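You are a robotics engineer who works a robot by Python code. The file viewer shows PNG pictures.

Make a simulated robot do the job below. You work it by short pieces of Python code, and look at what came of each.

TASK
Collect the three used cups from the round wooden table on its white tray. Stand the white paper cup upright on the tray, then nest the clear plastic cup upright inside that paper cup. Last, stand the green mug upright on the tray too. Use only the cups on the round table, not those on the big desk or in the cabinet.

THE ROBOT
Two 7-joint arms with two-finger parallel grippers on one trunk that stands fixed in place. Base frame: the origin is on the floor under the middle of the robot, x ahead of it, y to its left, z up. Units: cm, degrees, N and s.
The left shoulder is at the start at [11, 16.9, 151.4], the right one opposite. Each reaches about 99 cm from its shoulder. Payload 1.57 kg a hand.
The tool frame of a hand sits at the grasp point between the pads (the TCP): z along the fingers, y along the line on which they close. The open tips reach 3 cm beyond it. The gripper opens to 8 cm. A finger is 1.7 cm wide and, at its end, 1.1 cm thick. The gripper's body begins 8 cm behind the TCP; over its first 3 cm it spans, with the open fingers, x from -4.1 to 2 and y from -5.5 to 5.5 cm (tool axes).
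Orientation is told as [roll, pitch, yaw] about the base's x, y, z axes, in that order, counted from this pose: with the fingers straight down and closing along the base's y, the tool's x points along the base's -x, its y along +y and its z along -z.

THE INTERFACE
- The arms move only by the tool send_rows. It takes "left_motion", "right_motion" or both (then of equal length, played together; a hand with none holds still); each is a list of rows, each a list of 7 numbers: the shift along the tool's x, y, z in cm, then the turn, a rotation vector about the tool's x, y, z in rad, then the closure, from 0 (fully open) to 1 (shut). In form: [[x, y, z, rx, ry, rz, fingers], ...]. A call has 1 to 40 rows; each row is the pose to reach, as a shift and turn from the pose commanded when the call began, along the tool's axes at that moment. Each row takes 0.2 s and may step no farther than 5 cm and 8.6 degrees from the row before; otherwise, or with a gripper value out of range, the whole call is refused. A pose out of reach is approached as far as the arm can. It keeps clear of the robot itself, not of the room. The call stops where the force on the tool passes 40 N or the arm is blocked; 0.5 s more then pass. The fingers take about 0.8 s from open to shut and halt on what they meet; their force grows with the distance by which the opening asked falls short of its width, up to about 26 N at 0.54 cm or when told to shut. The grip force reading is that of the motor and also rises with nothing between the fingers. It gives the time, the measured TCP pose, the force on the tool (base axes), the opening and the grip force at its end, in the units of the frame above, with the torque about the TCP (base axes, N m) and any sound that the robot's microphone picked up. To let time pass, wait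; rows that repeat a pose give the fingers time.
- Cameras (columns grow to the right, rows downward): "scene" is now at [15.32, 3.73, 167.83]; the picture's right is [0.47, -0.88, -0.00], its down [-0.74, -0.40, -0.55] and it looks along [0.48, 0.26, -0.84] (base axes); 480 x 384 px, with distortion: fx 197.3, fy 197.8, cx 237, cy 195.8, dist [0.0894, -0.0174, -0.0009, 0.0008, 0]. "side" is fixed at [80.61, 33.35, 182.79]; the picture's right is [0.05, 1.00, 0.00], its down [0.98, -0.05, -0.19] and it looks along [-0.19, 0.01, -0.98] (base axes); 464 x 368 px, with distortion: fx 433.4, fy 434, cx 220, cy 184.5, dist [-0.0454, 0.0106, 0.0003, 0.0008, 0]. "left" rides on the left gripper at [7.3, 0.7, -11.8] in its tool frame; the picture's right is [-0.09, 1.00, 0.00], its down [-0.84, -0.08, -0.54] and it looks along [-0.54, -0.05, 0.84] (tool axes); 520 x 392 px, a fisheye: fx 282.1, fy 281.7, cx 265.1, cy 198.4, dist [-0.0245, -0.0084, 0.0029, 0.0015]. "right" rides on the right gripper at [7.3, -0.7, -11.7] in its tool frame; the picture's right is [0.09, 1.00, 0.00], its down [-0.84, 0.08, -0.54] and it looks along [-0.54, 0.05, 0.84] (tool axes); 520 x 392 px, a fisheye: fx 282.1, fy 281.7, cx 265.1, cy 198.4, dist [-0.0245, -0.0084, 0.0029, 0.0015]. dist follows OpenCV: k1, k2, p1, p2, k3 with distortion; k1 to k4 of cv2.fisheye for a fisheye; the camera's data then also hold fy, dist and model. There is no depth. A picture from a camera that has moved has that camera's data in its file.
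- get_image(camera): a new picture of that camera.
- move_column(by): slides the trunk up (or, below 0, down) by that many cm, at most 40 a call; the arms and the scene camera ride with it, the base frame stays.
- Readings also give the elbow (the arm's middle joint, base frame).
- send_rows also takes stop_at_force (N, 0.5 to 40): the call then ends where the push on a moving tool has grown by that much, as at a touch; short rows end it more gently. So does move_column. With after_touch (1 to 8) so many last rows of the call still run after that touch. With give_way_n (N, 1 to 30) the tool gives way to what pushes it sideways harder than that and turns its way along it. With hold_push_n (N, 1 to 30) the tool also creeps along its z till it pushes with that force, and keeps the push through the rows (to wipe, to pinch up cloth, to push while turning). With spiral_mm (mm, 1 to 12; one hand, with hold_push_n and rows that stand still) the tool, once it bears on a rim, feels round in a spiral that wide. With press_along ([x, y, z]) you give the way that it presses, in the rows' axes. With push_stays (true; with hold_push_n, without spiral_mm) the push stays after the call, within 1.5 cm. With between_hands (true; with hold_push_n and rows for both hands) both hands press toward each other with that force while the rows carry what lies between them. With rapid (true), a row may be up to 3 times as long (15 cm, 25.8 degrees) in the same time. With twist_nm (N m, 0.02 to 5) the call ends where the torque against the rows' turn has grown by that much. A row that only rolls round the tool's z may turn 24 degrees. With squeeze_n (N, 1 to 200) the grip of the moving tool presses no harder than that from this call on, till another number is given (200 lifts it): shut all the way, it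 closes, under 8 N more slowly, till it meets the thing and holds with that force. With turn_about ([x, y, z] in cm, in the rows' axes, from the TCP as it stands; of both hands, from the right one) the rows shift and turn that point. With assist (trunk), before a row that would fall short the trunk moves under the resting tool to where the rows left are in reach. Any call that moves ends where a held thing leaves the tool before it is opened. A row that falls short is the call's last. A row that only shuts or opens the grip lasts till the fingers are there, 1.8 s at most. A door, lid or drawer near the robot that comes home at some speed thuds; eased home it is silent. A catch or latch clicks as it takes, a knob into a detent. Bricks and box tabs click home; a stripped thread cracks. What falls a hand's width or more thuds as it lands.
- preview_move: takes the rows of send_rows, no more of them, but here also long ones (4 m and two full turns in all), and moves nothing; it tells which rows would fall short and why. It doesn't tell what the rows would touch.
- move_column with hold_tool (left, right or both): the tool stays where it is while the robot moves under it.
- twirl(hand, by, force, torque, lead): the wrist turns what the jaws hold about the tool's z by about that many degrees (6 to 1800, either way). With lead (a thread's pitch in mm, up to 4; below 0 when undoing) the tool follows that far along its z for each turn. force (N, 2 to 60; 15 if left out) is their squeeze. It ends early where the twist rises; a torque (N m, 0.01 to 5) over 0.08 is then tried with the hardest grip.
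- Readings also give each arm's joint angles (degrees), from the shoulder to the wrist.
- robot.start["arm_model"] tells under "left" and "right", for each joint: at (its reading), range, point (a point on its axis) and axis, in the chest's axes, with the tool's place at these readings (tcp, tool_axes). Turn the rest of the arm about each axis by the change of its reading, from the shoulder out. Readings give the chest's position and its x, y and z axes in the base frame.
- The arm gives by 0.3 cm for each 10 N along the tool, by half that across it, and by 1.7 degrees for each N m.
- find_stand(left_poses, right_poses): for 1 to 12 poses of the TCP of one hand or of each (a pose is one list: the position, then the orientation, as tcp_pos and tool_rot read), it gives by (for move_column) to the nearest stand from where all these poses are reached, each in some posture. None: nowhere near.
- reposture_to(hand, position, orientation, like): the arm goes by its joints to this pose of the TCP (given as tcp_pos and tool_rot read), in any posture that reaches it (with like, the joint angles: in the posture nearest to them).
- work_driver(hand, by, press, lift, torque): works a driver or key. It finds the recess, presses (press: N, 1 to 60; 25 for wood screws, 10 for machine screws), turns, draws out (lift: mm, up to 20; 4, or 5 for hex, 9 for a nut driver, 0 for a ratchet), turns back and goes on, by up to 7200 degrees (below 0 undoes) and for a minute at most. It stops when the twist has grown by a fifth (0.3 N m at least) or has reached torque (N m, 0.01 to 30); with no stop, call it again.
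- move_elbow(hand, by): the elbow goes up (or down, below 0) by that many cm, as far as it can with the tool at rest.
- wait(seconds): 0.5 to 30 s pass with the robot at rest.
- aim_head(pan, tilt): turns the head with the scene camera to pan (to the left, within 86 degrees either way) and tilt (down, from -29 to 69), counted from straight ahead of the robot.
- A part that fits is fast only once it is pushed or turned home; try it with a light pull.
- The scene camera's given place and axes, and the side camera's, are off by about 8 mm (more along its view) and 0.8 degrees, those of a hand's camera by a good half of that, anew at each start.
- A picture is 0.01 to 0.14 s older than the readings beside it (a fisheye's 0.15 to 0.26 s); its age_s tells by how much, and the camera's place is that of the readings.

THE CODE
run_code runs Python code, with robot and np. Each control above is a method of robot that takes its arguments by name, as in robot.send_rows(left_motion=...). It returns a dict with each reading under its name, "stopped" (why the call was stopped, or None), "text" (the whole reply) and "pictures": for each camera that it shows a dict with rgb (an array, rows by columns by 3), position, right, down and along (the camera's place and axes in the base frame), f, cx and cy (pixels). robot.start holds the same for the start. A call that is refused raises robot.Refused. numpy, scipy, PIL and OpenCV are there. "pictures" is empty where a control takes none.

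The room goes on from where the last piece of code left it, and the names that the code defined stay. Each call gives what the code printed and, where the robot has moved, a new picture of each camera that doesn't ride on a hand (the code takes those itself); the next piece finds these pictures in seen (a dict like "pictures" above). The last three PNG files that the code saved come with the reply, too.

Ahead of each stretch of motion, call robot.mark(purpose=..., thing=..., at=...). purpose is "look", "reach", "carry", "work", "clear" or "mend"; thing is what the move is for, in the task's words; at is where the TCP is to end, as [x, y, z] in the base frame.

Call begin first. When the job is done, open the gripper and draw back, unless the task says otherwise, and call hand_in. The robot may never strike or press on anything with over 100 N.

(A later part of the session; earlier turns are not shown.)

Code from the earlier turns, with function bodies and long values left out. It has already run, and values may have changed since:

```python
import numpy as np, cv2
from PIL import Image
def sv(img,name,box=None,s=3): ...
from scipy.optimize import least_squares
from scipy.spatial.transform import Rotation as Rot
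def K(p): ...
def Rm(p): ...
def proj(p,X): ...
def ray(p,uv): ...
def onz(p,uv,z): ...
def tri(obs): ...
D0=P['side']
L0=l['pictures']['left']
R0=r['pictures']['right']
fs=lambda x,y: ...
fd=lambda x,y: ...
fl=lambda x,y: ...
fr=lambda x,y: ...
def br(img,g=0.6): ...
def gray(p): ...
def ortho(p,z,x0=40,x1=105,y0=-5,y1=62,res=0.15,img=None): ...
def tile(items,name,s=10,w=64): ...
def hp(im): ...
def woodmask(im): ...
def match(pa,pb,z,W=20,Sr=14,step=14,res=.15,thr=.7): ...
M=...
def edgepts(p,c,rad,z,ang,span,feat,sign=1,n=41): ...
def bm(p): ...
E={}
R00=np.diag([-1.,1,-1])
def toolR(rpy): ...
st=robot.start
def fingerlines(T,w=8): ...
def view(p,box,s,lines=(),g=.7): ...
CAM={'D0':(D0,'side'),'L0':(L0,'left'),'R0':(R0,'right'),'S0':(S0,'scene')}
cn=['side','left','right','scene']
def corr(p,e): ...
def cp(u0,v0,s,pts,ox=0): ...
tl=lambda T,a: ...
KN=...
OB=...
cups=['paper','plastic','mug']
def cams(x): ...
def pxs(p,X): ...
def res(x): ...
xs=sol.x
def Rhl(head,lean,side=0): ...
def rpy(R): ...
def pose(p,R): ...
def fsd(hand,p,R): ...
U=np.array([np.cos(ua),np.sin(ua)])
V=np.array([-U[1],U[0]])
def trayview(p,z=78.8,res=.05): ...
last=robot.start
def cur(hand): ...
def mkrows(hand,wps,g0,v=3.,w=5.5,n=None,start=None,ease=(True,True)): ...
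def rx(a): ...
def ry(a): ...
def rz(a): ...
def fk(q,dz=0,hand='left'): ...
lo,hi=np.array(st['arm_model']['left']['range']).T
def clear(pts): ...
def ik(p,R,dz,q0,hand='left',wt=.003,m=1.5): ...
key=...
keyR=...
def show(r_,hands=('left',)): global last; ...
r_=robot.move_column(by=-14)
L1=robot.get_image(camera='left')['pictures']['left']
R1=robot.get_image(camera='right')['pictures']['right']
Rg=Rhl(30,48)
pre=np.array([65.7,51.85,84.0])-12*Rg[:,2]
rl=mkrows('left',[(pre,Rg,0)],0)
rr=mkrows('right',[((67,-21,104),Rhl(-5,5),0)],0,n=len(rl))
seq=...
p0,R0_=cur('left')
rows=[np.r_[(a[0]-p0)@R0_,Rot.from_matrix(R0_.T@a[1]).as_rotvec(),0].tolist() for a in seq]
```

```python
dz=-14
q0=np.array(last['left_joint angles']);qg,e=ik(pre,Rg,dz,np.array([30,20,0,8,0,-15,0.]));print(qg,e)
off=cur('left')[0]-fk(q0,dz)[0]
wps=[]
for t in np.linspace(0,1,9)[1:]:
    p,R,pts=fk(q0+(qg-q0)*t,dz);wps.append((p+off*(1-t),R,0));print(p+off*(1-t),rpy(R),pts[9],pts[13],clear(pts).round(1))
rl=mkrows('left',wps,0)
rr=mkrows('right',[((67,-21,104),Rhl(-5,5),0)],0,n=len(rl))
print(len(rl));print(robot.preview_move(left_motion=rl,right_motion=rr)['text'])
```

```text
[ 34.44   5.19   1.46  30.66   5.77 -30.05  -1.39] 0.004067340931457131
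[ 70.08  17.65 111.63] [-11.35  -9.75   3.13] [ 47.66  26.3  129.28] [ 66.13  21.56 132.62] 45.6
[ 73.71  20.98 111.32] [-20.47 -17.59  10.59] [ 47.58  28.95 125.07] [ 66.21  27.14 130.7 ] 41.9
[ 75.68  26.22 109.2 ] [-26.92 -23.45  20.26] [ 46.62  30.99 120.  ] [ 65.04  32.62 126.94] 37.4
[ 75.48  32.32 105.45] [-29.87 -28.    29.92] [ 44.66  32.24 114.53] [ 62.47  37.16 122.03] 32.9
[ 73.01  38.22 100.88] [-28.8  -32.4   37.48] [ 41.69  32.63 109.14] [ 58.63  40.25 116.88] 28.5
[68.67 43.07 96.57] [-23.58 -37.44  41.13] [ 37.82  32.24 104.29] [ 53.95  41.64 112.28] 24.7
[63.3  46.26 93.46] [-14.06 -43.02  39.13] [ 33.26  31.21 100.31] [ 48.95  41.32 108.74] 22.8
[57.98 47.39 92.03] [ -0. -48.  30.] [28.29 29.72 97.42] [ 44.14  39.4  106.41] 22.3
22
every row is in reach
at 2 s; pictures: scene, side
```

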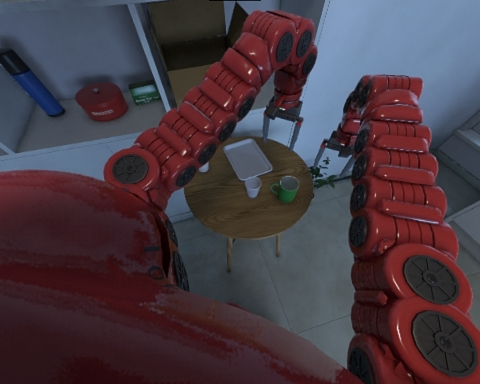

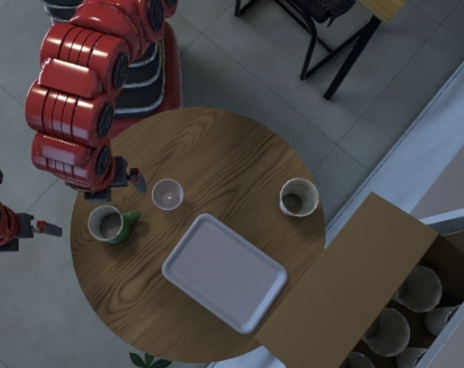

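```python
def handpts(w=8):
    a=[]
    for s in(-1,1):
        for z in np.arange(-8,3.1,.5):
            th=1.1 if z>0 else 1.6
            for x in(-.85,0,.85): a+=[(x,s*w/2,z),(x,s*(w/2+th),z)]
    for z in(-8,-9.5,-11,-13):
        for x in np.linspace(-4.1,2.5,6):
            for y in np.linspace(-6,6,7): a.append((x,y,z))
    for x in(5,7.3,9.8):
        for y in(-2,.7,3.4):
            for z in(-10,-12,-14.5): a.append((x,y,z))
    for z in(-15,-18,-21,-24):
        for t in np.arange(0,6.28,.5): a.append((5.5*np.cos(t),5.5*np.sin(t),z))
    return np.array(a)
OBJ={'paper':[65.7,51.85,4.2,89.25,2.85],'plastic':[63.07,23.25,3.6,86.4,2.3],'mug':[68.83,9.72,3.92,87.65,3.8]}
def dists(X):
    o={}
    for k,(x,y,rt,zt,rb) in OBJ.items():
        rr_=rb+(rt-rb)*np.clip((X[:,2]-78.3)/(zt-78.3),0,1)
        o[k]=np.hypot(np.maximum(np.hypot(X[:,0]-x,X[:,1]-y)-rr_,0),np.maximum(X[:,2]-zt,0)).min()
    s=(129.3-X[:,0]-X[:,1])/1.414
    o['flap']=np.hypot(np.maximum(s,0),np.maximum(108.5-X[:,2],0)).min();o['table']=X[:,2].min()-78.3
    return o
def check(hand,rows):
    p0,R0_=cur(hand);out={}
    for i,r_ in enumerate(rows):
        R=R0_@Rot.from_rotvec(r_[3:6]).as_matrix();p=p0+R0_@np.array(r_[:3])
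        for k,v in dists(p+handpts(8*(1-r_[6]))@R.T).items():
            if k not in out or v<out[k][0]: out[k]=(round(float(v),1),i)
    return out
for nm,w_ in dict(A=[((71,21,109),Rhl(5,12),0),((72,31,104),Rhl(15,28),0),((64,42,98),Rhl(26,42),0),(pre,Rg,0)],
                 B=[((70,21,106),Rhl(5,10),0),((67,33,100),Rhl(17,28),0),(pre,Rg,0)],
                 C=[((73,20,110),Rhl(5,14,0),0),((74,30,105),Rhl(14,28),0),((64,41,98),Rhl(26,42),0),(pre,Rg,0)],
                 D=[((71,19,110),Rhl(3,10,-8),0),((74,28,106),Rhl(14,24,-12),0),((65,40,98),Rhl(26,40,-6),0),(pre,Rg,0)]).items():
    rows=mkrows('left',w_,0);print(nm,len(rows),check('left',rows),robot.preview_move(left_motion=rows)['text'])
```

```text
A 17 {'paper': (3.2, 14), 'plastic': (14.6, 10), 'mug': (17.8, 4), 'flap': (15.0, 8), 'table': (11.1, 16)} every row is in reach
B 16 {'paper': (2.8, 13), 'plastic': (10.9, 9), 'mug': (14.5, 4), 'flap': (17.7, 9), 'table': (11.1, 15)} every row is in reach
C 18 {'paper': (3.2, 15), 'plastic': (13.9, 12), 'mug': (18.8, 5), 'flap': (14.1, 8), 'table': (11.1, 17)} every row is in reach
D 18 {'paper': (2.9, 15), 'plastic': (13.4, 12), 'mug': (19.1, 5), 'flap': (13.9, 8), 'table': (11.1, 17)} every row is in reach
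at 2 s; pictures: scene, side
```

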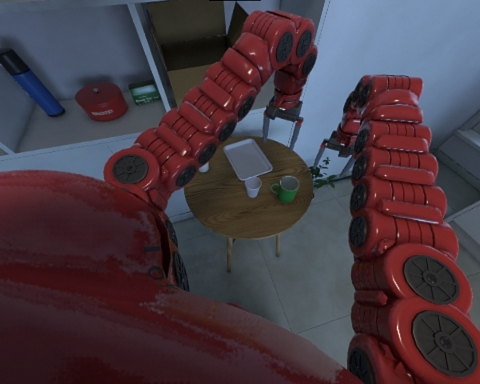

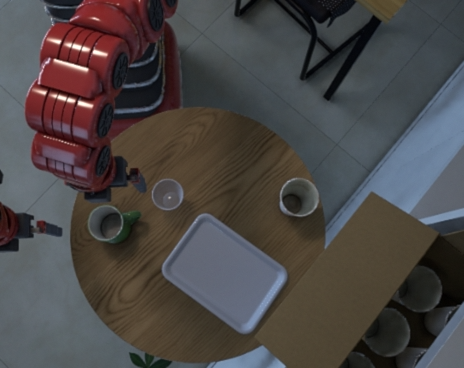

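```python
S1=seen['scene'];D1=seen['side']
rl=mkrows('left',[((71,21,109),Rhl(5,12),0),((71,31,104),Rhl(15,28),0),((63,42,97.5),Rhl(26,42),0),(pre,Rg,0)],0)
rr=mkrows('right',[((71,-21,103),Rhl(-5,5),0)],0,n=len(rl))
pv=robot.preview_move(left_motion=rl,right_motion=rr)['text'];print(pv)
if pv.startswith('every'):
    robot.mark(purpose='reach',thing='white paper cup',at=[65.1,51.5,84.6])
    r_=robot.send_rows(left_motion=rl,right_motion=rr);show(r_,('left','right'))
    L2=robot.get_image(camera='left')['pictures']['left'];TL2=cur('left')
    def circ(x,y,z,r,n=40):a=np.linspace(0,2*np.pi,n);return np.c_[x+r*np.cos(a),y+r*np.sin(a),np.full(n,z)]
    def cupl(k):x,y,rt,zt,rb=OBJ[k];return [circ(x,y,zt,rt),circ(x,y,78.4,rb)]
    Image.fromarray(view(corr(L2,xs[6:12]),(60,40,460,340),3.5,cupl('paper')+fingerlines(TL2))).save('a.png')
```

```text
every row is in reach
t 8.2 stopped None chest [0.29, 0.15, 128.7] {}
{'tcp_pos': [57.92, 47.39, 92.15], 'tool_rot': [0.0, -48.1, 30.1], 'wrist_force': [-0.2, -0.4, -0.3], 'ft_torque': [0.0, -0.01, -0.02], 'grip_width': 8.0, 'finger_force': 0.1, 'joint angles': [46.0, 4.8, -28.2, 29.8, -35.5, -27.0, -37.6], 'elbow': [34.23, 21.04, 102.74]}
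{'tcp_pos': [70.59, -21.06, 102.95], 'tool_rot': [0.3, -5.0, -5.0], 'wrist_force': [0.3, 0.6, -0.1], 'ft_torque': [0.01, -0.03, 0.02], 'grip_width': 7.98, 'finger_force': 0.0, 'joint angles': [-36.3, 33.4, 26.7, 2.8, -7.0, -34.0, -13.8], 'elbow': [49.73, -14.55, 127.69]}
at 8 s; pictures: scene, side, a.png
```

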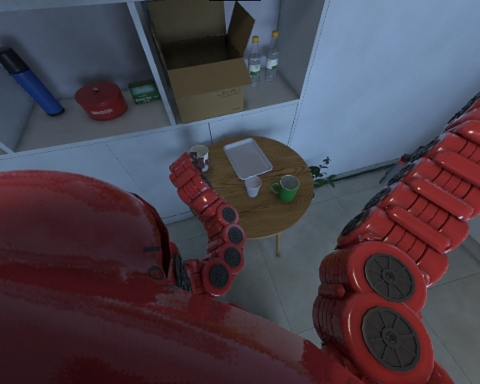

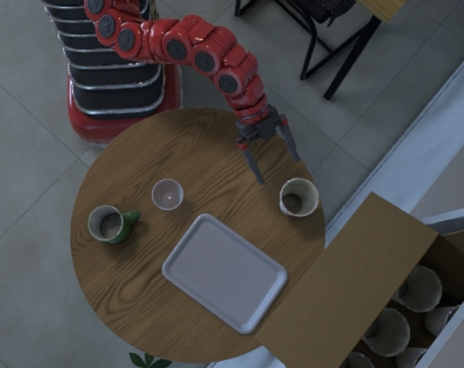

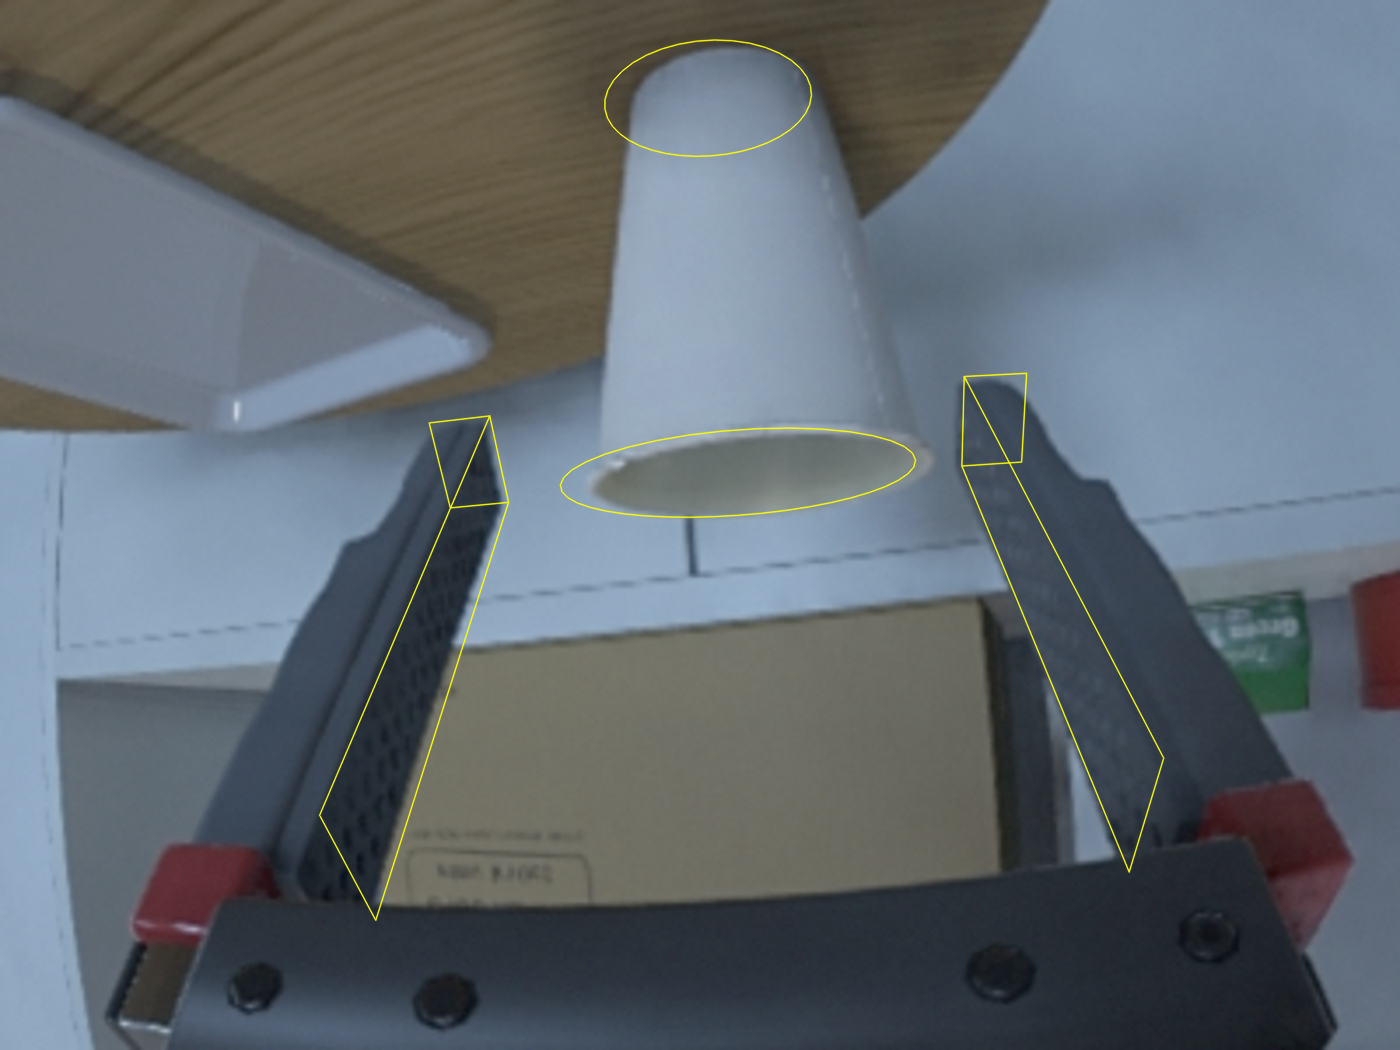

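```python
S2=seen['scene'];D2=seen['side']
Image.fromarray(view(corr(D2,xs[:6]),(230,110,330,230),9,cupl('paper')+fingerlines(TL2))).save('a.png')
Image.fromarray(view(L2,(210,40,350,200),7)).save('b.png')
Image.fromarray(np.hstack([view(L1,(435,60,515,140),9),view(L1,(275,35,355,115),9)])).save('c.png')
```

```text
at 8 s; pictures: a.png, b.png, c.png
```

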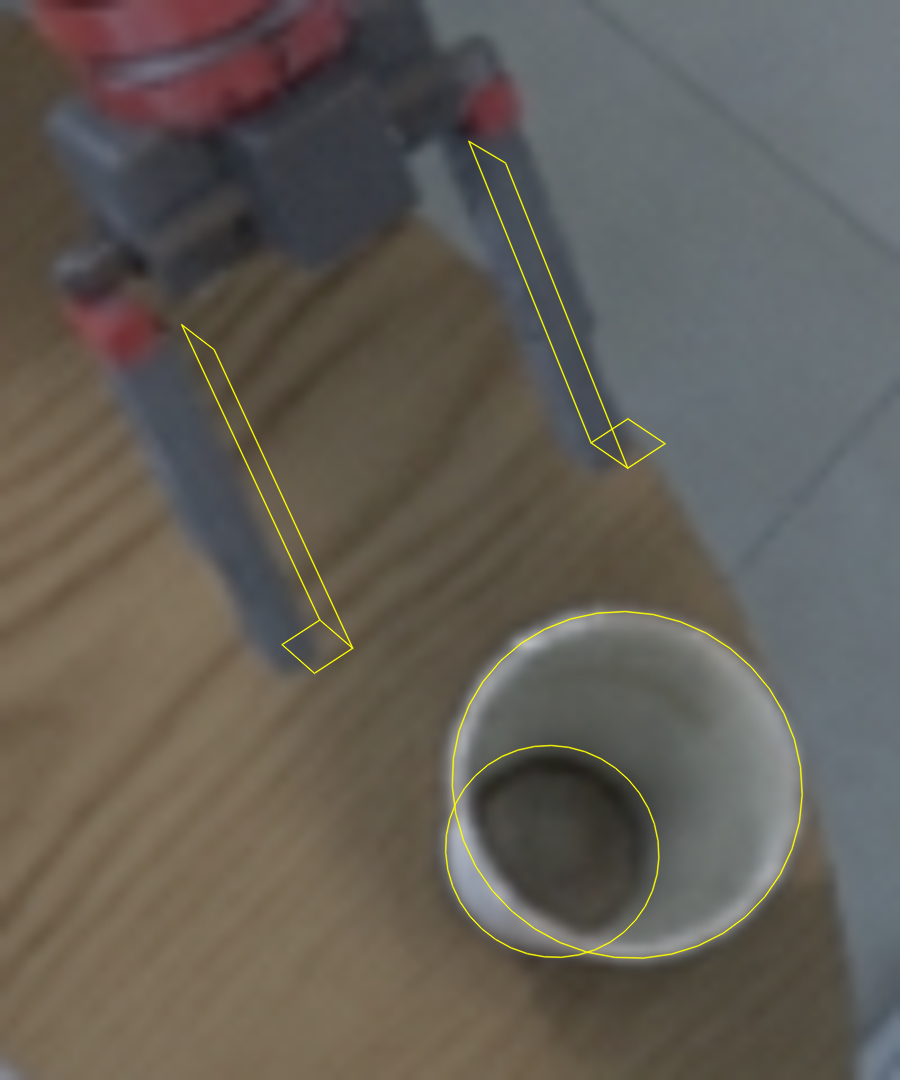

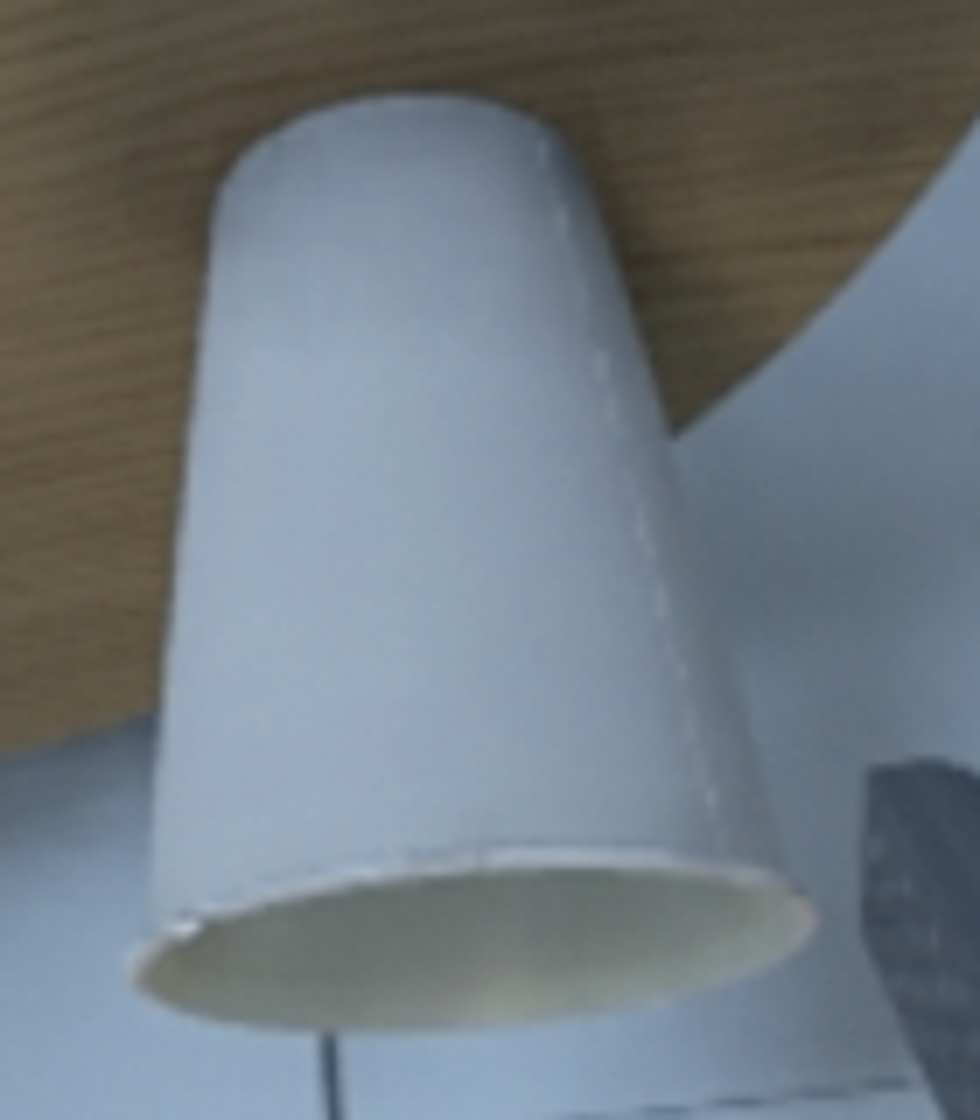

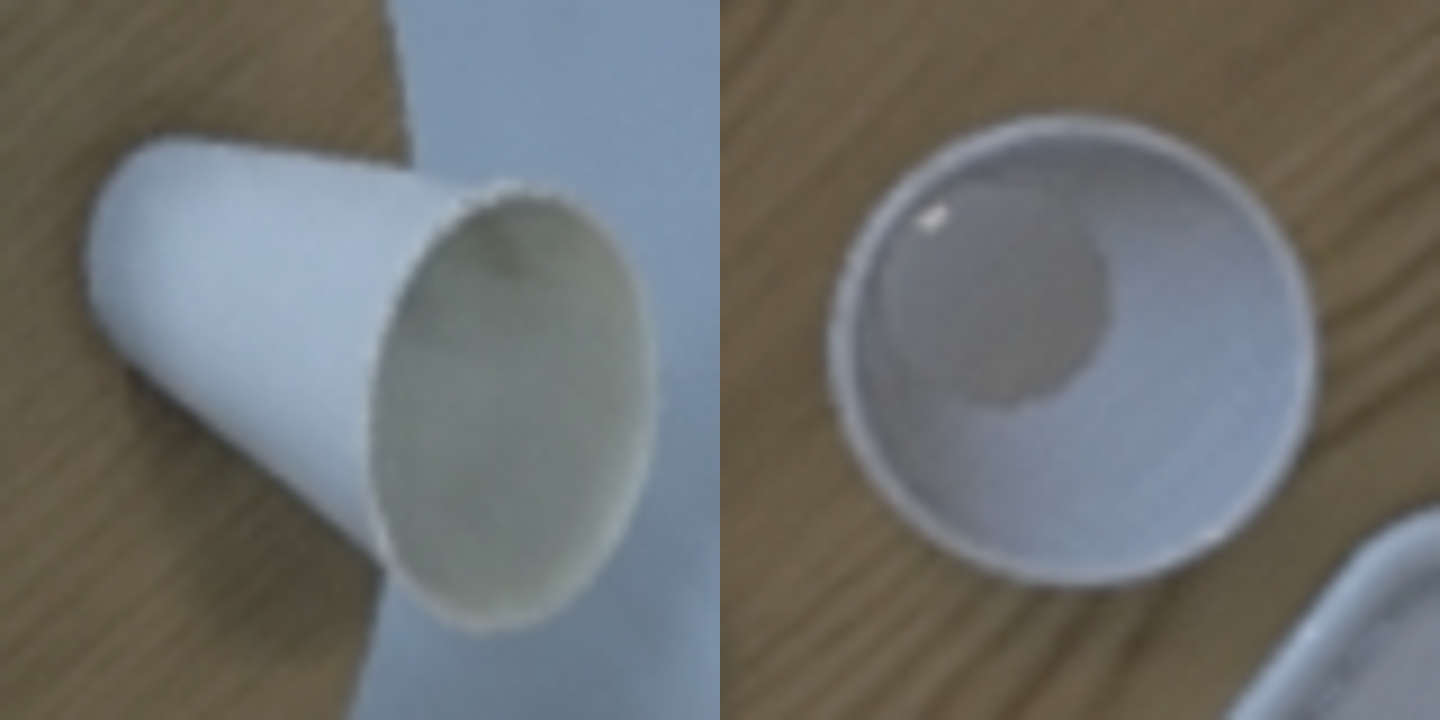

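```python
CAM.update({'L1':(L1,'left'),'R1':(R1,'right'),'L2':(L2,'left'),'S1':(S1,'scene')})
M[('D0','L1')]=match(D0,L1,78.4);M[('L0','L1')]=match(L0,L1,78.4);M[('L1','R1')]=match(L1,R1,78.4);M[('R0','R1')]=match(R0,R1,78.4)
def addedge(nm,p,e):
    e_=edgepts(corr(p,e),(70.1,29.1),30.3,78.3,np.radians(np.arange(0,360,3)),2.0,bm(p),n=61)
    uv=np.array([a for a,b in e_]);X=onz(corr(p,e),uv,78.3)
    f=lambda q:np.hypot(X[:,0]-q[0],X[:,1]-q[1])-q[2]
    s=least_squares(f,[70,29,30.3],loss='cauchy',f_scale=.15);ok=abs(f(s.x))<.3
    print(nm,s.x.round(2),ok.sum(),len(ok));E[nm]=uv[ok]
addedge('L1',L1,xs[6:12]);addedge('R1',R1,xs[12:18]);addedge('S1',S1,xs[18:24])
KN+=[('D0',tl(TL2,(-.6,-4.35,2.9)),cp(230,110,9,[(296,676)])[0],.6),('D0',tl(TL2,(-.6,4.35,2.9)),cp(230,110,9,[(607,466)])[0],.6)]
OB+=[('paper','rim','L2',cp(210,40,7,[(127,975),(160,1008),(260,1027),(400,1033),(560,1021),(700,990),(790,950),(820,912)])),
('paper','bot','L2',cp(210,40,7,[(222,185),(270,133),(340,101),(420,92),(490,100),(550,128)])),
('paper','sil','L2',cp(210,40,7,[(210,240),(190,440),(165,680),(152,880),(600,210),(670,425),(735,660),(785,850)])),
('paper','rim','L1',cp(435,60,9,[(515,178),(600,205),(645,290),(660,400),(630,520),(560,610),(485,636),(420,612)])),
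('paper','bot','L1',cp(435,60,9,[(86,265),(98,195),(135,150),(100,320)])),
('paper','sil','L1',cp(435,60,9,[(220,137),(400,164),(170,398),(370,556)])),
('plastic','rim','L1',cp(275,35,9,[(1070,112),(1240,180),(1320,350),(1255,515),(1080,590),(900,520),(826,350),(895,180)],720)),
('mug','rim','L1',np.array([fl(*a) for a in[(316,214),(367,262),(416,213),(366,167)]])),
('mug','rim','R1',np.array([fr(*a) for a in[(1468,185),(1532,251),(1588,190),(1527,124)]]))]
def curved(p,X,uv):
    a=proj(p,X);d=np.diff(a,axis=0);w=uv[:,None,:]-a[None,:-1]
    t=np.clip((w*d).sum(-1)/np.maximum((d*d).sum(-1),1e-12),0,1);e=w-t[...,None]*d;n=np.linalg.norm(e,axis=-1);k=n.argmin(1);i=np.arange(len(uv))
    return n[i,k]*np.sign(d[k,0]*e[i,k,1]-d[k,1]*e[i,k,0])
def sild(p,uv,c,zb,rb,zt,rt):
    d=ray(p,uv);out=[]
    for dd in d:
        t0=((np.array(c[:2])-p['position'][:2])@dd[:2])/(dd[:2]@dd[:2]);t=t0+np.linspace(-4,4,161);X=p['position']+t[:,None]*dd
        out.append((np.hypot(X[:,0]-c[0],X[:,1]-c[1])-(rb+(rt-rb)*(X[:,2]-zb)/(zt-zb))).min()/(t0/p['f']))
    return np.array(out)
def res(x):
    C=cams(x);r=[];tx,ty,tr,tz=x[24:28]
    for i,c in enumerate(cn):
        k=1 if c in('side','scene') else .55
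        r+=[x[6*i:6*i+3]/(k*np.array([.5,.5,.8])),x[6*i+3:6*i+6]/(k*.55)]
    for (a,b),m in M.items():
        if not m: continue
        Xa=onz(C[a],[q[0] for q in m],tz);Xb=onz(C[b],[q[1] for q in m],tz)
        r.append(np.einsum('nij,nj->ni',np.array([q[2] for q in m]),(Xa-Xb)[:,:2]).ravel()/(.6 if b=='S0' else .3))
    for k,uv in E.items():
        X=onz(C[k],uv,tz);r.append((np.hypot(X[:,0]-tx,X[:,1]-ty)-tr)/(pxs(C[k],X)*3))
    for k,X,uv,s in KN: r.append((proj(C[k],X)[0]-uv)/s)
    for cu,kind,k,uv in OB:
        c=x[28+5*cups.index(cu):][:5]
        if kind=='sil': r.append(sild(C[k],uv,c,tz,c[4],c[3],c[2]-x[43+cups.index(cu)])/.8)
        else: r.append(curved(C[k],circ(c[0],c[1],c[3] if kind=='rim' else tz+.1,c[2] if kind=='rim' else c[4],90),uv)/.9)
    r.append((x[43:46]-[.2,.2,0])/.2)
    return np.concatenate(r)
def solve(x):
    sol=least_squares(res,x,loss='soft_l1',x_scale=1.,max_nfev=25);x=sol.x
    sd=np.sqrt(np.diag(np.linalg.inv(sol.jac.T@sol.jac)))
    print(x[:24].reshape(4,6));print('table',x[24:28],sd[24:28]);print(x[28:43].reshape(3,5),x[43:]);print(sd[28:43].reshape(3,5));print(np.sqrt((res(x)**2).mean()));return x
xs=solve(np.r_[xs[:43],.2,.2,0]);C=cams(xs)
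for k,X,uv,s in KN: print(k,proj(C[k],X)[0]-uv)
for i,k in enumerate(cups): OBJ[k]=list(xs[28+5*i:33+5*i])
def cupl(k,zb=None):x,y,rt,zt,rb=OBJ[k];return [circ(x,y,zt,rt),circ(x,y,zb or xs[27]+.1,rb)]
Image.fromarray(view(C['L2'],(160,20,400,230),5,cupl('paper')+fingerlines(TL2))).save('a.png')
```

```text
L1 [70.16 29.19 30.16] 74 87
R1 [69.84 29.02 30.21] 50 57
S1 [69.76 29.   30.29] 84 112
[[-0.48 -0.23  0.59  0.03 -0.97 -0.13]
 [-0.33  0.1  -0.57  0.03 -0.63 -0.12]
 [ 0.05 -0.48 -0.67  0.61  0.17 -0.31]
 [ 0.01 -0.05  0.43 -0.21  1.13 -0.58]]
table [70.03 29.7  30.68 78.05] [0.11 0.09 0.07 0.09]
[[65.63 52.52  4.25 89.22  2.69]
 [62.99 23.57  3.62 86.29  2.25]
 [68.82  9.95  3.95 87.38  3.73]] [0.25 0.2  0.  ]
[[0.1  0.09 0.04 0.06 0.05]
 [0.07 0.08 0.03 0.19 0.1 ]
 [0.08 0.07 0.03 0.18 0.1 ]]
0.29869266820084905
L0 [1.44 0.23]
L0 [-0.8   0.88]
R0 [ 1.05 -0.58]
R0 [-1.47 -0.39]
L0 [ 0.52 -0.13]
L0 [-1.47 -0.35]
D0 [-2.73 -0.07]
D0 [-1.8   0.54]
S0 [0.52 0.5 ]
S0 [-0.47 -0.22]
S0 [0.85 0.23]
S0 [ 0.11 -0.08]
D0 [ 1.54 -2.41]
D0 [-0.31 -0.43]
at 8 s; pictures: a.png
```

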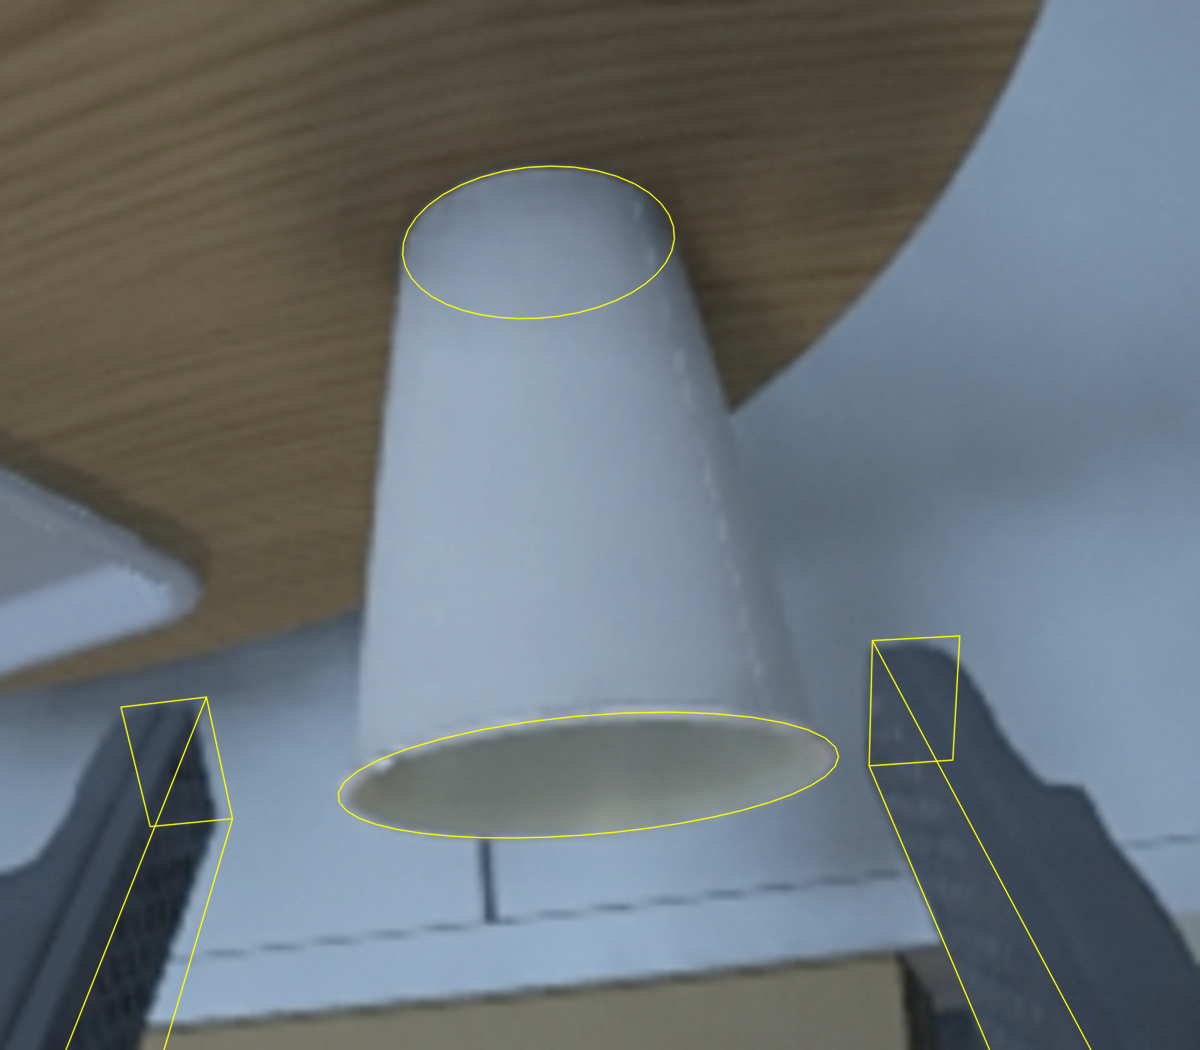

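```python
TZ=xs[27]
ax=np.array([OBJ['paper'][0],OBJ['paper'][1],TZ+5.8]);g=ax-1.0*Rg[:,2]
rows=mkrows('left',[(ax-8.0*Rg[:,2],Rg,0,1.6),(g,Rg,0,1.4)],0)
print(g,len(rows),check('left',rows));pv=robot.preview_move(left_motion=rows)['text'];print(pv)
if pv.startswith('every'):
    robot.mark(purpose='reach',thing='white paper cup',at=g.round(1).tolist())
    r_=robot.send_rows(left_motion=rows);show(r_)
    L3=robot.get_image(camera='left')['pictures']['left'];TL3=cur('left')
    print('axis in tool',(ax-TL3[0])@TL3[1])
    Image.fromarray(view(corr(L3,xs[6:12]),(60,0,460,340),3.2,cupl('paper')+[circ(ax[0],ax[1],TZ+6.9,3.5)]+fingerlines(TL3))).save('a.png')
```

```text
[64.99 52.15 84.52] 11 {'paper': (0.2, 7), 'plastic': (15.6, 10), 'mug': (29.1, 0), 'flap': (18.3, 7), 'table': (3.6, 10)}
every row is in reach
t 10.8 stopped None chest [0.3, 0.18, 128.7] {}
{'tcp_pos': [65.01, 52.25, 84.61], 'tool_rot': [0.2, -48.0, 29.5], 'wrist_force': [-1.3, -0.3, 0.5], 'ft_torque': [0.01, 0.02, 0.03], 'grip_width': 8.0, 'finger_force': 0.1, 'joint angles': [64.4, 8.1, -24.8, 17.8, -27.3, -18.7, -23.8], 'elbow': [35.55, 28.56, 99.98]}
axis in tool [ 0.11 -0.07  1.01]
at 11 s; pictures: scene, side, a.png
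```

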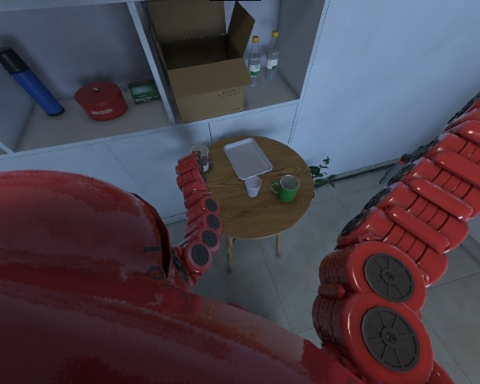

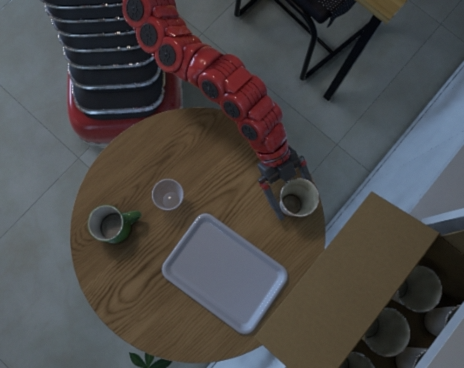

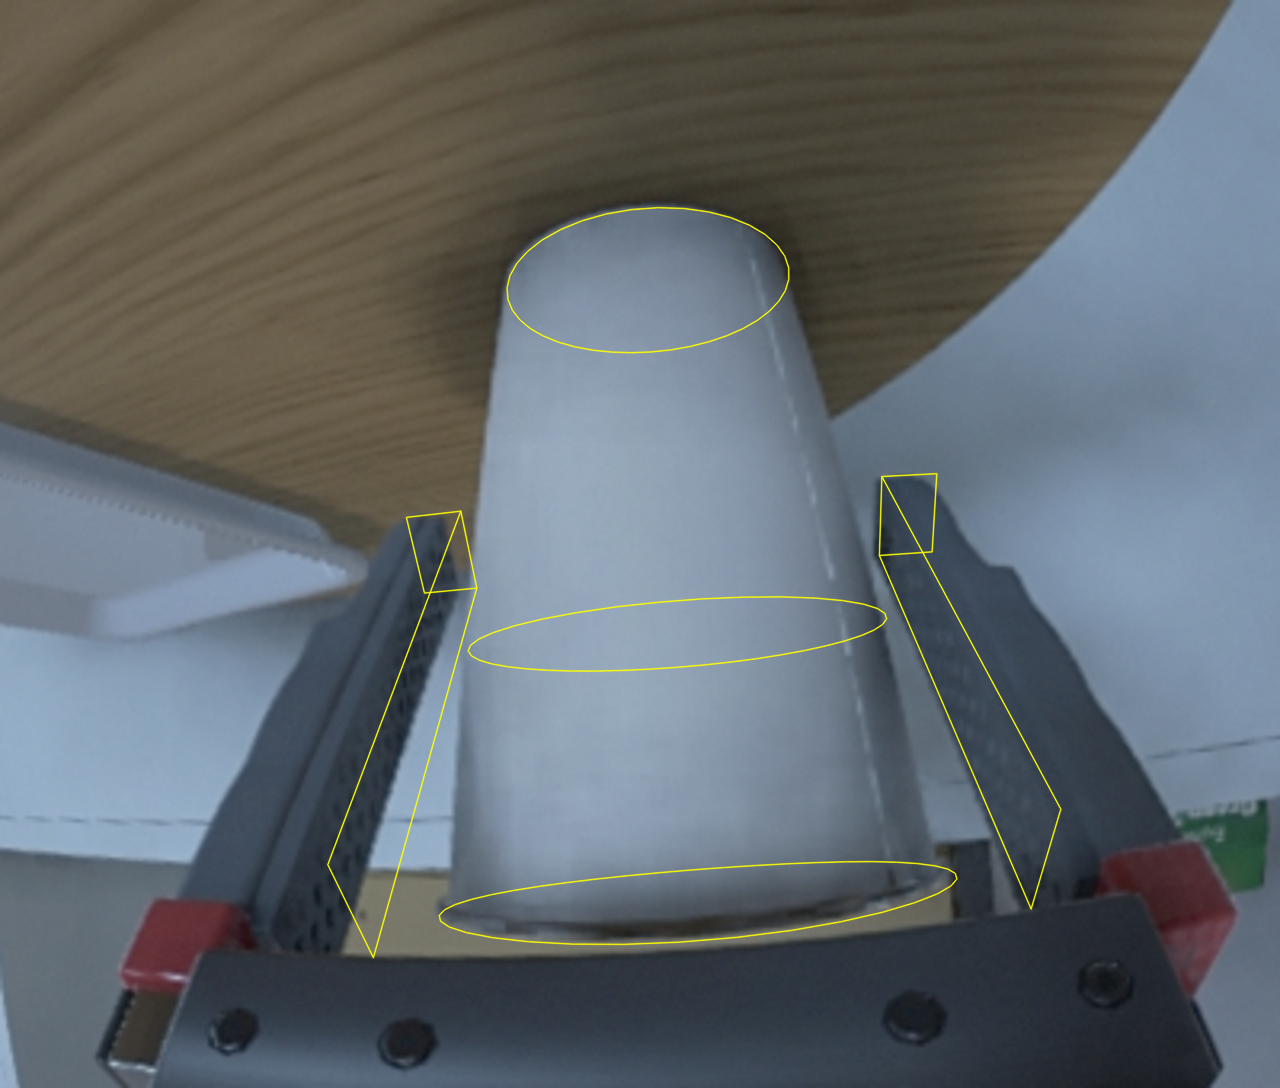

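```python
r_=robot.send_rows(left_motion=[[0,0,0,0,0,0,1]],squeeze_n=3);show(r_)
L4=robot.get_image(camera='left')['pictures']['left'];TL4=cur('left')
Image.fromarray(view(corr(L4,xs[6:12]),(60,0,460,340),2.5,cupl('paper')+fingerlines(TL4,last['left_grip_width']))).save('a.png')
cs=[]
for pts in ([('S0',fs(430,400)),('D0',fd(541,432)),('L0',fl(570,133)),('R0',fr(1627,155))],[('S0',fs(596,338)),('D0',fd(392,632)),('L0',fl(491,237)),('R0',fr(1527,245))],[('S0',fs(487,162)),('D0',fd(685,853)),('R0',fr(1616,361))],[('S0',fs(333,213)),('D0',fd(831,652)),('L0',fl(695,243)),('R0',fr(1697,290))],[('D0',(254.5,336)),('R0',(499.5,300.5))]):
    cs.append(tri([(C[k],uv) for k,uv in pts])[0])
print(np.array(cs));tc=np.mean(cs[:4],0)[:2];print(tc, onz(C['D0'],[(372,192)],cs[4][2]))
Image.fromarray(np.hstack([trayview(C['D0'],78.4),trayview(C['R1'],78.4),trayview(C['L1'],78.4)])).save('b.png')
```

```text
t 13.2 stopped None chest [0.31, 0.18, 128.7] {}
{'tcp_pos': [65.1, 52.14, 84.49], 'tool_rot': [0.3, -47.8, 29.7], 'wrist_force': [-0.3, 0.2, -0.4], 'mean force': [-0.1, 0.22, 0.33], 'ft_torque': [0.0, 0.02, -0.03], 'grip_width': 6.84, 'finger_force': 1.4, 'joint angles': [64.3, 8.2, -24.7, 17.6, -27.4, -18.8, -23.2], 'elbow': [35.39, 28.57, 100.06]}
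[[ 66.9  31.5  79.1]
 [ 79.8  21.   79.6]
 [ 94.5  39.5  80.2]
 [ 82.2  50.3  79.3]
 [ 91.   39.  109.9]]
[80.85 35.58] [[ 68.77  60.81 109.9 ]]
at 13 s; pictures: scene, side, a.png, b.png
```

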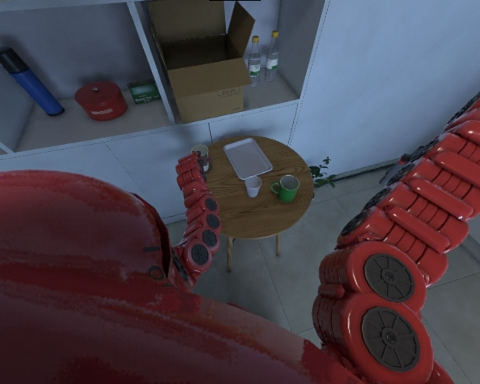

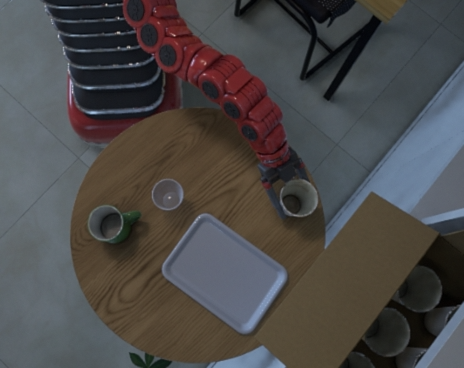

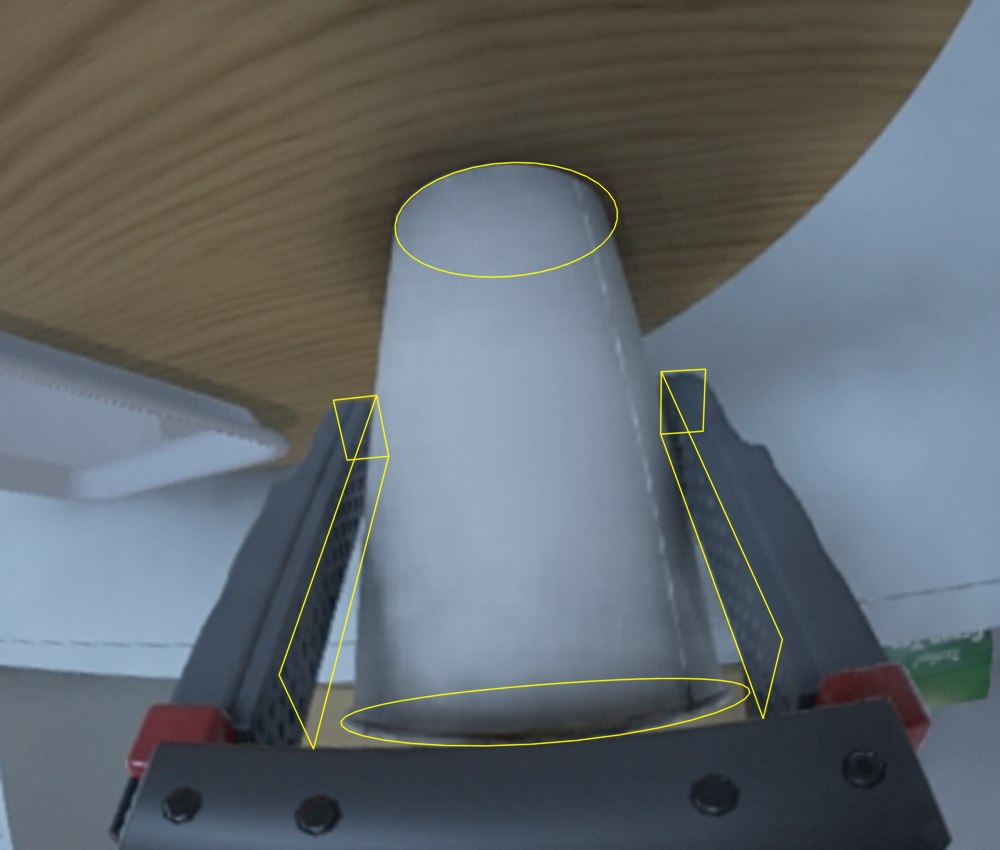

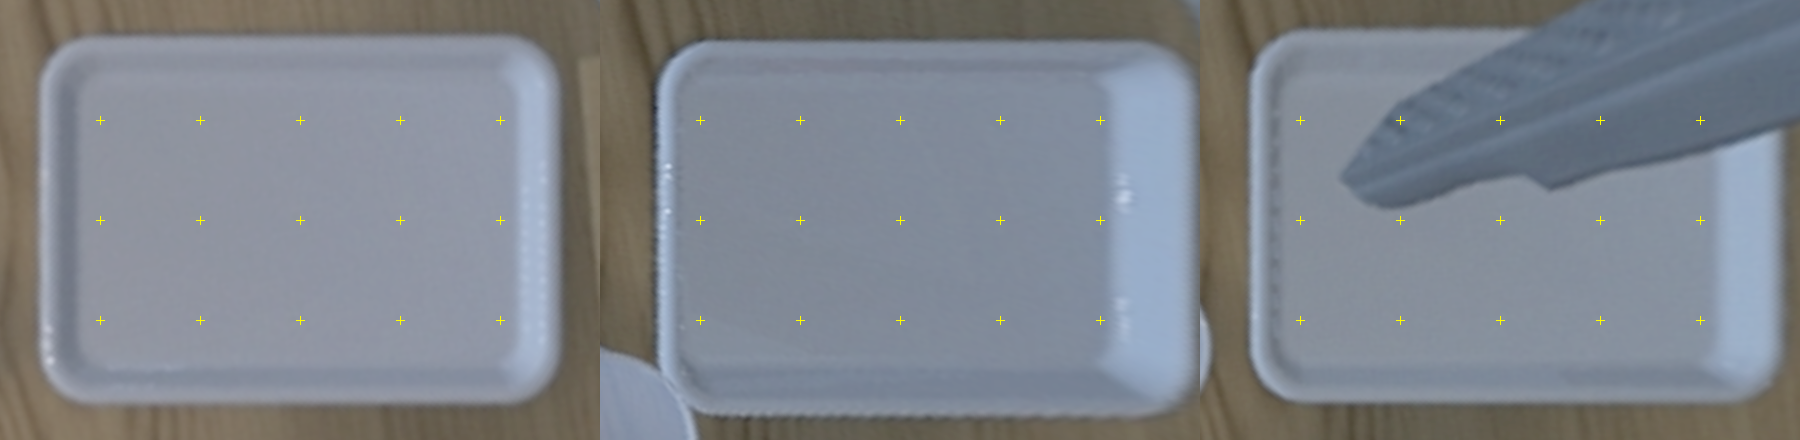

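```python
pg,Rgr=cur('left');offp=(np.array([65.63,52.45,TZ])-pg)@Rgr   # cup foot in tool
tgt=tc+4.5*U+1.2*V;print(tgt)
def Rzd(a):return rz(np.radians(a))
Rp_=Rzd(-9)@Rgr
def tcp_for(foot,R,off): return np.array(foot)-R@off
pl=tcp_for((*tgt,TZ+1.5),Rp_,offp)
rows=mkrows('left',[(pg+[.6,-.4,3.2],Rgr,1,1.5),((pg+pl)/2+[0,0,4.2],Rzd(-4.5)@Rgr,1,2.5),(pl+[-.8,.6,2.6],Rp_,1,2.5),(pl,Rp_,1,1.2)],1)
print(pl,len(rows));pv=robot.preview_move(left_motion=rows)['text'];print(pv)
if pv.startswith('every'):
    robot.mark(purpose='carry',thing='white paper cup',at=(pl-[0,0,1.2]).round(1).tolist())
    r_=robot.send_rows(left_motion=rows);show(r_)
    L5=robot.get_image(camera='left')['pictures']['left'];TL5=cur('left')
    ft=TL5[0]+TL5[1]@offp;print('foot',ft)
    Image.fromarray(view(corr(L5,xs[6:12]),(60,0,460,340),3,[circ(ft[0],ft[1],ft[2]+.1,2.69),circ(ft[0],ft[1],ft[2]+11.15,4.25)])).save('a.png')
```

```text
[82.73 39.83]
[82.16 39.61 85.99] 15
every row is in reach
t 17.6 stopped None chest [0.43, 0.04, 128.99] {}
{'tcp_pos': [82.16, 39.55, 86.15], 'tool_rot': [0.3, -48.0, 20.8], 'wrist_force': [-0.1, -0.4, 0.3], 'ft_torque': [0.02, 0.02, 0.02], 'grip_width': 6.68, 'finger_force': 0.6, 'joint angles': [41.5, 21.3, -16.1, 3.1, -29.0, -11.3, 20.3], 'elbow': [45.79, 29.22, 107.61]}
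foot [82.75 39.78 79.71]
at 18 s; pictures: scene, side, a.png
```

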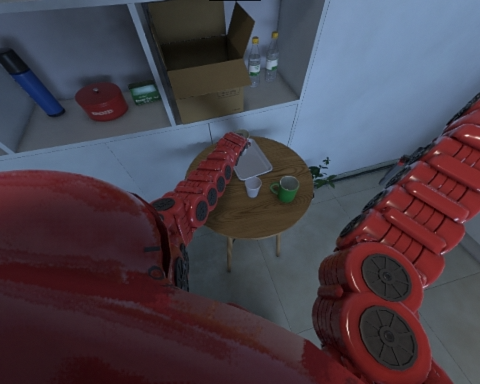

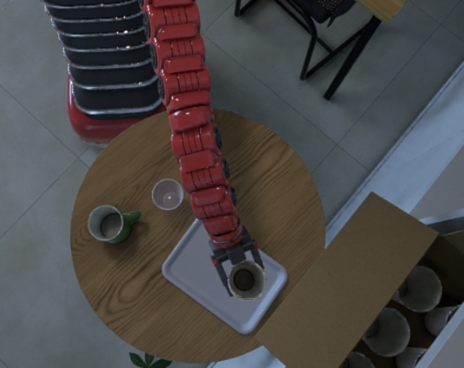

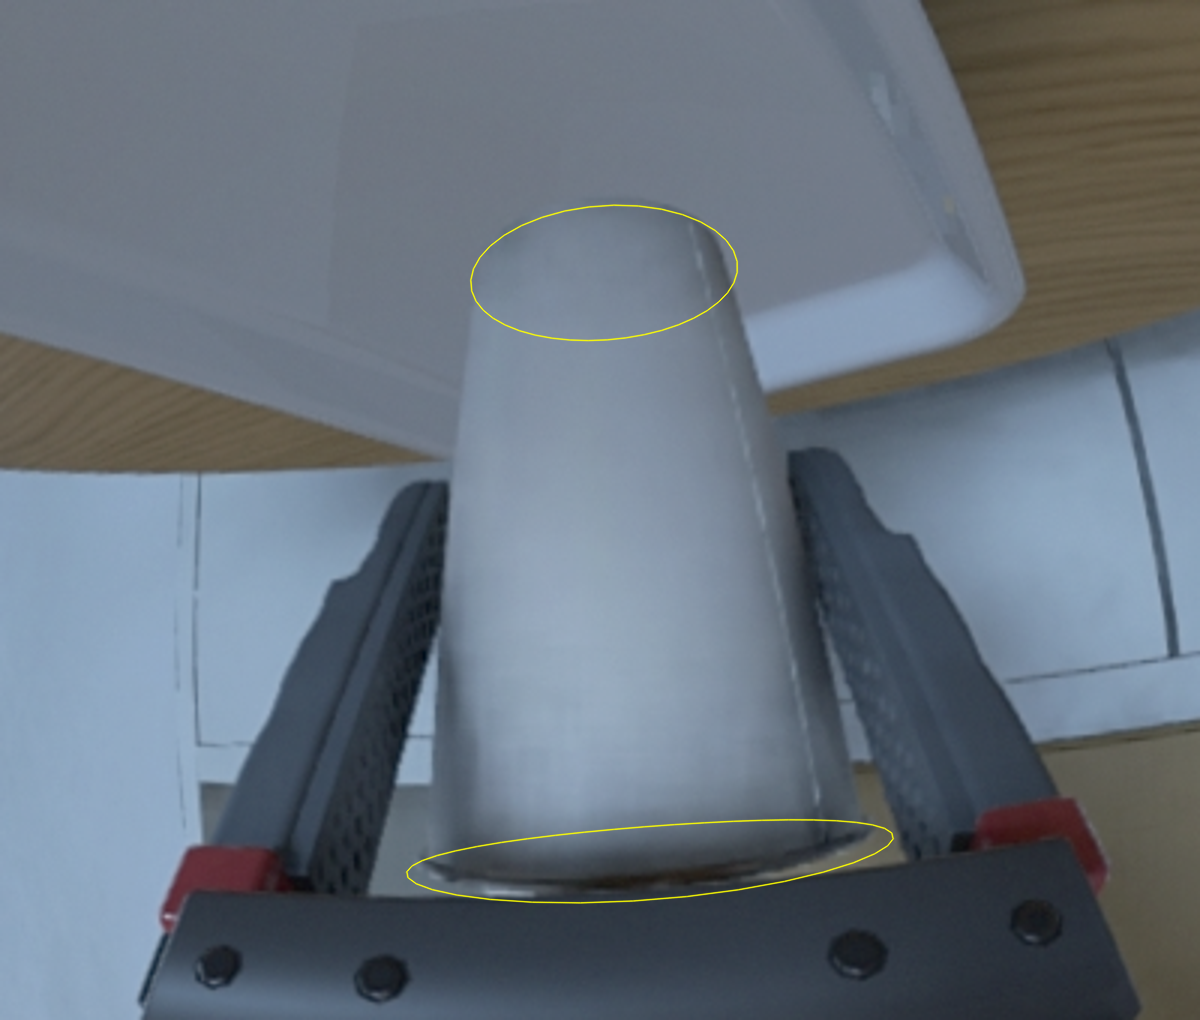

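```python
def down_rows(ds,g,hand='left'):
    p,R=cur(hand);return [np.r_[np.array([0,0,-d])@R,0,0,0,g].round(4).tolist() for d in ds]
r_=robot.send_rows(left_motion=down_rows([.4,.75,1.0,1.15,1.3,1.42,1.54,1.66],1),stop_at_force=1.5);show(r_)
L6=robot.get_image(camera='left')['pictures']['left'];TL6=cur('left')
ft=TL6[0]+TL6[1]@offp;print('foot',ft)
Image.fromarray(view(corr(L6,xs[6:12]),(60,0,460,340),3,[circ(ft[0],ft[1],ft[2]+.1,2.69),circ(ft[0],ft[1],ft[2]+11.15,4.25)])).save('a.png')
```

```text
t 19.6 stopped None chest [0.43, 0.04, 129.0] {}
{'tcp_pos': [82.11, 39.63, 84.51], 'tool_rot': [0.2, -47.8, 20.7], 'wrist_force': [0.0, 0.4, 0.3], 'ft_torque': [0.02, -0.01, 0.03], 'grip_width': 6.69, 'finger_force': 1.5, 'joint angles': [37.4, 22.0, -13.4, 1.7, -28.1, -9.6, 22.5], 'elbow': [46.61, 29.67, 107.52]}
foot [82.68 39.85 78.07]
at 20 s; pictures: scene, side, a.png
```

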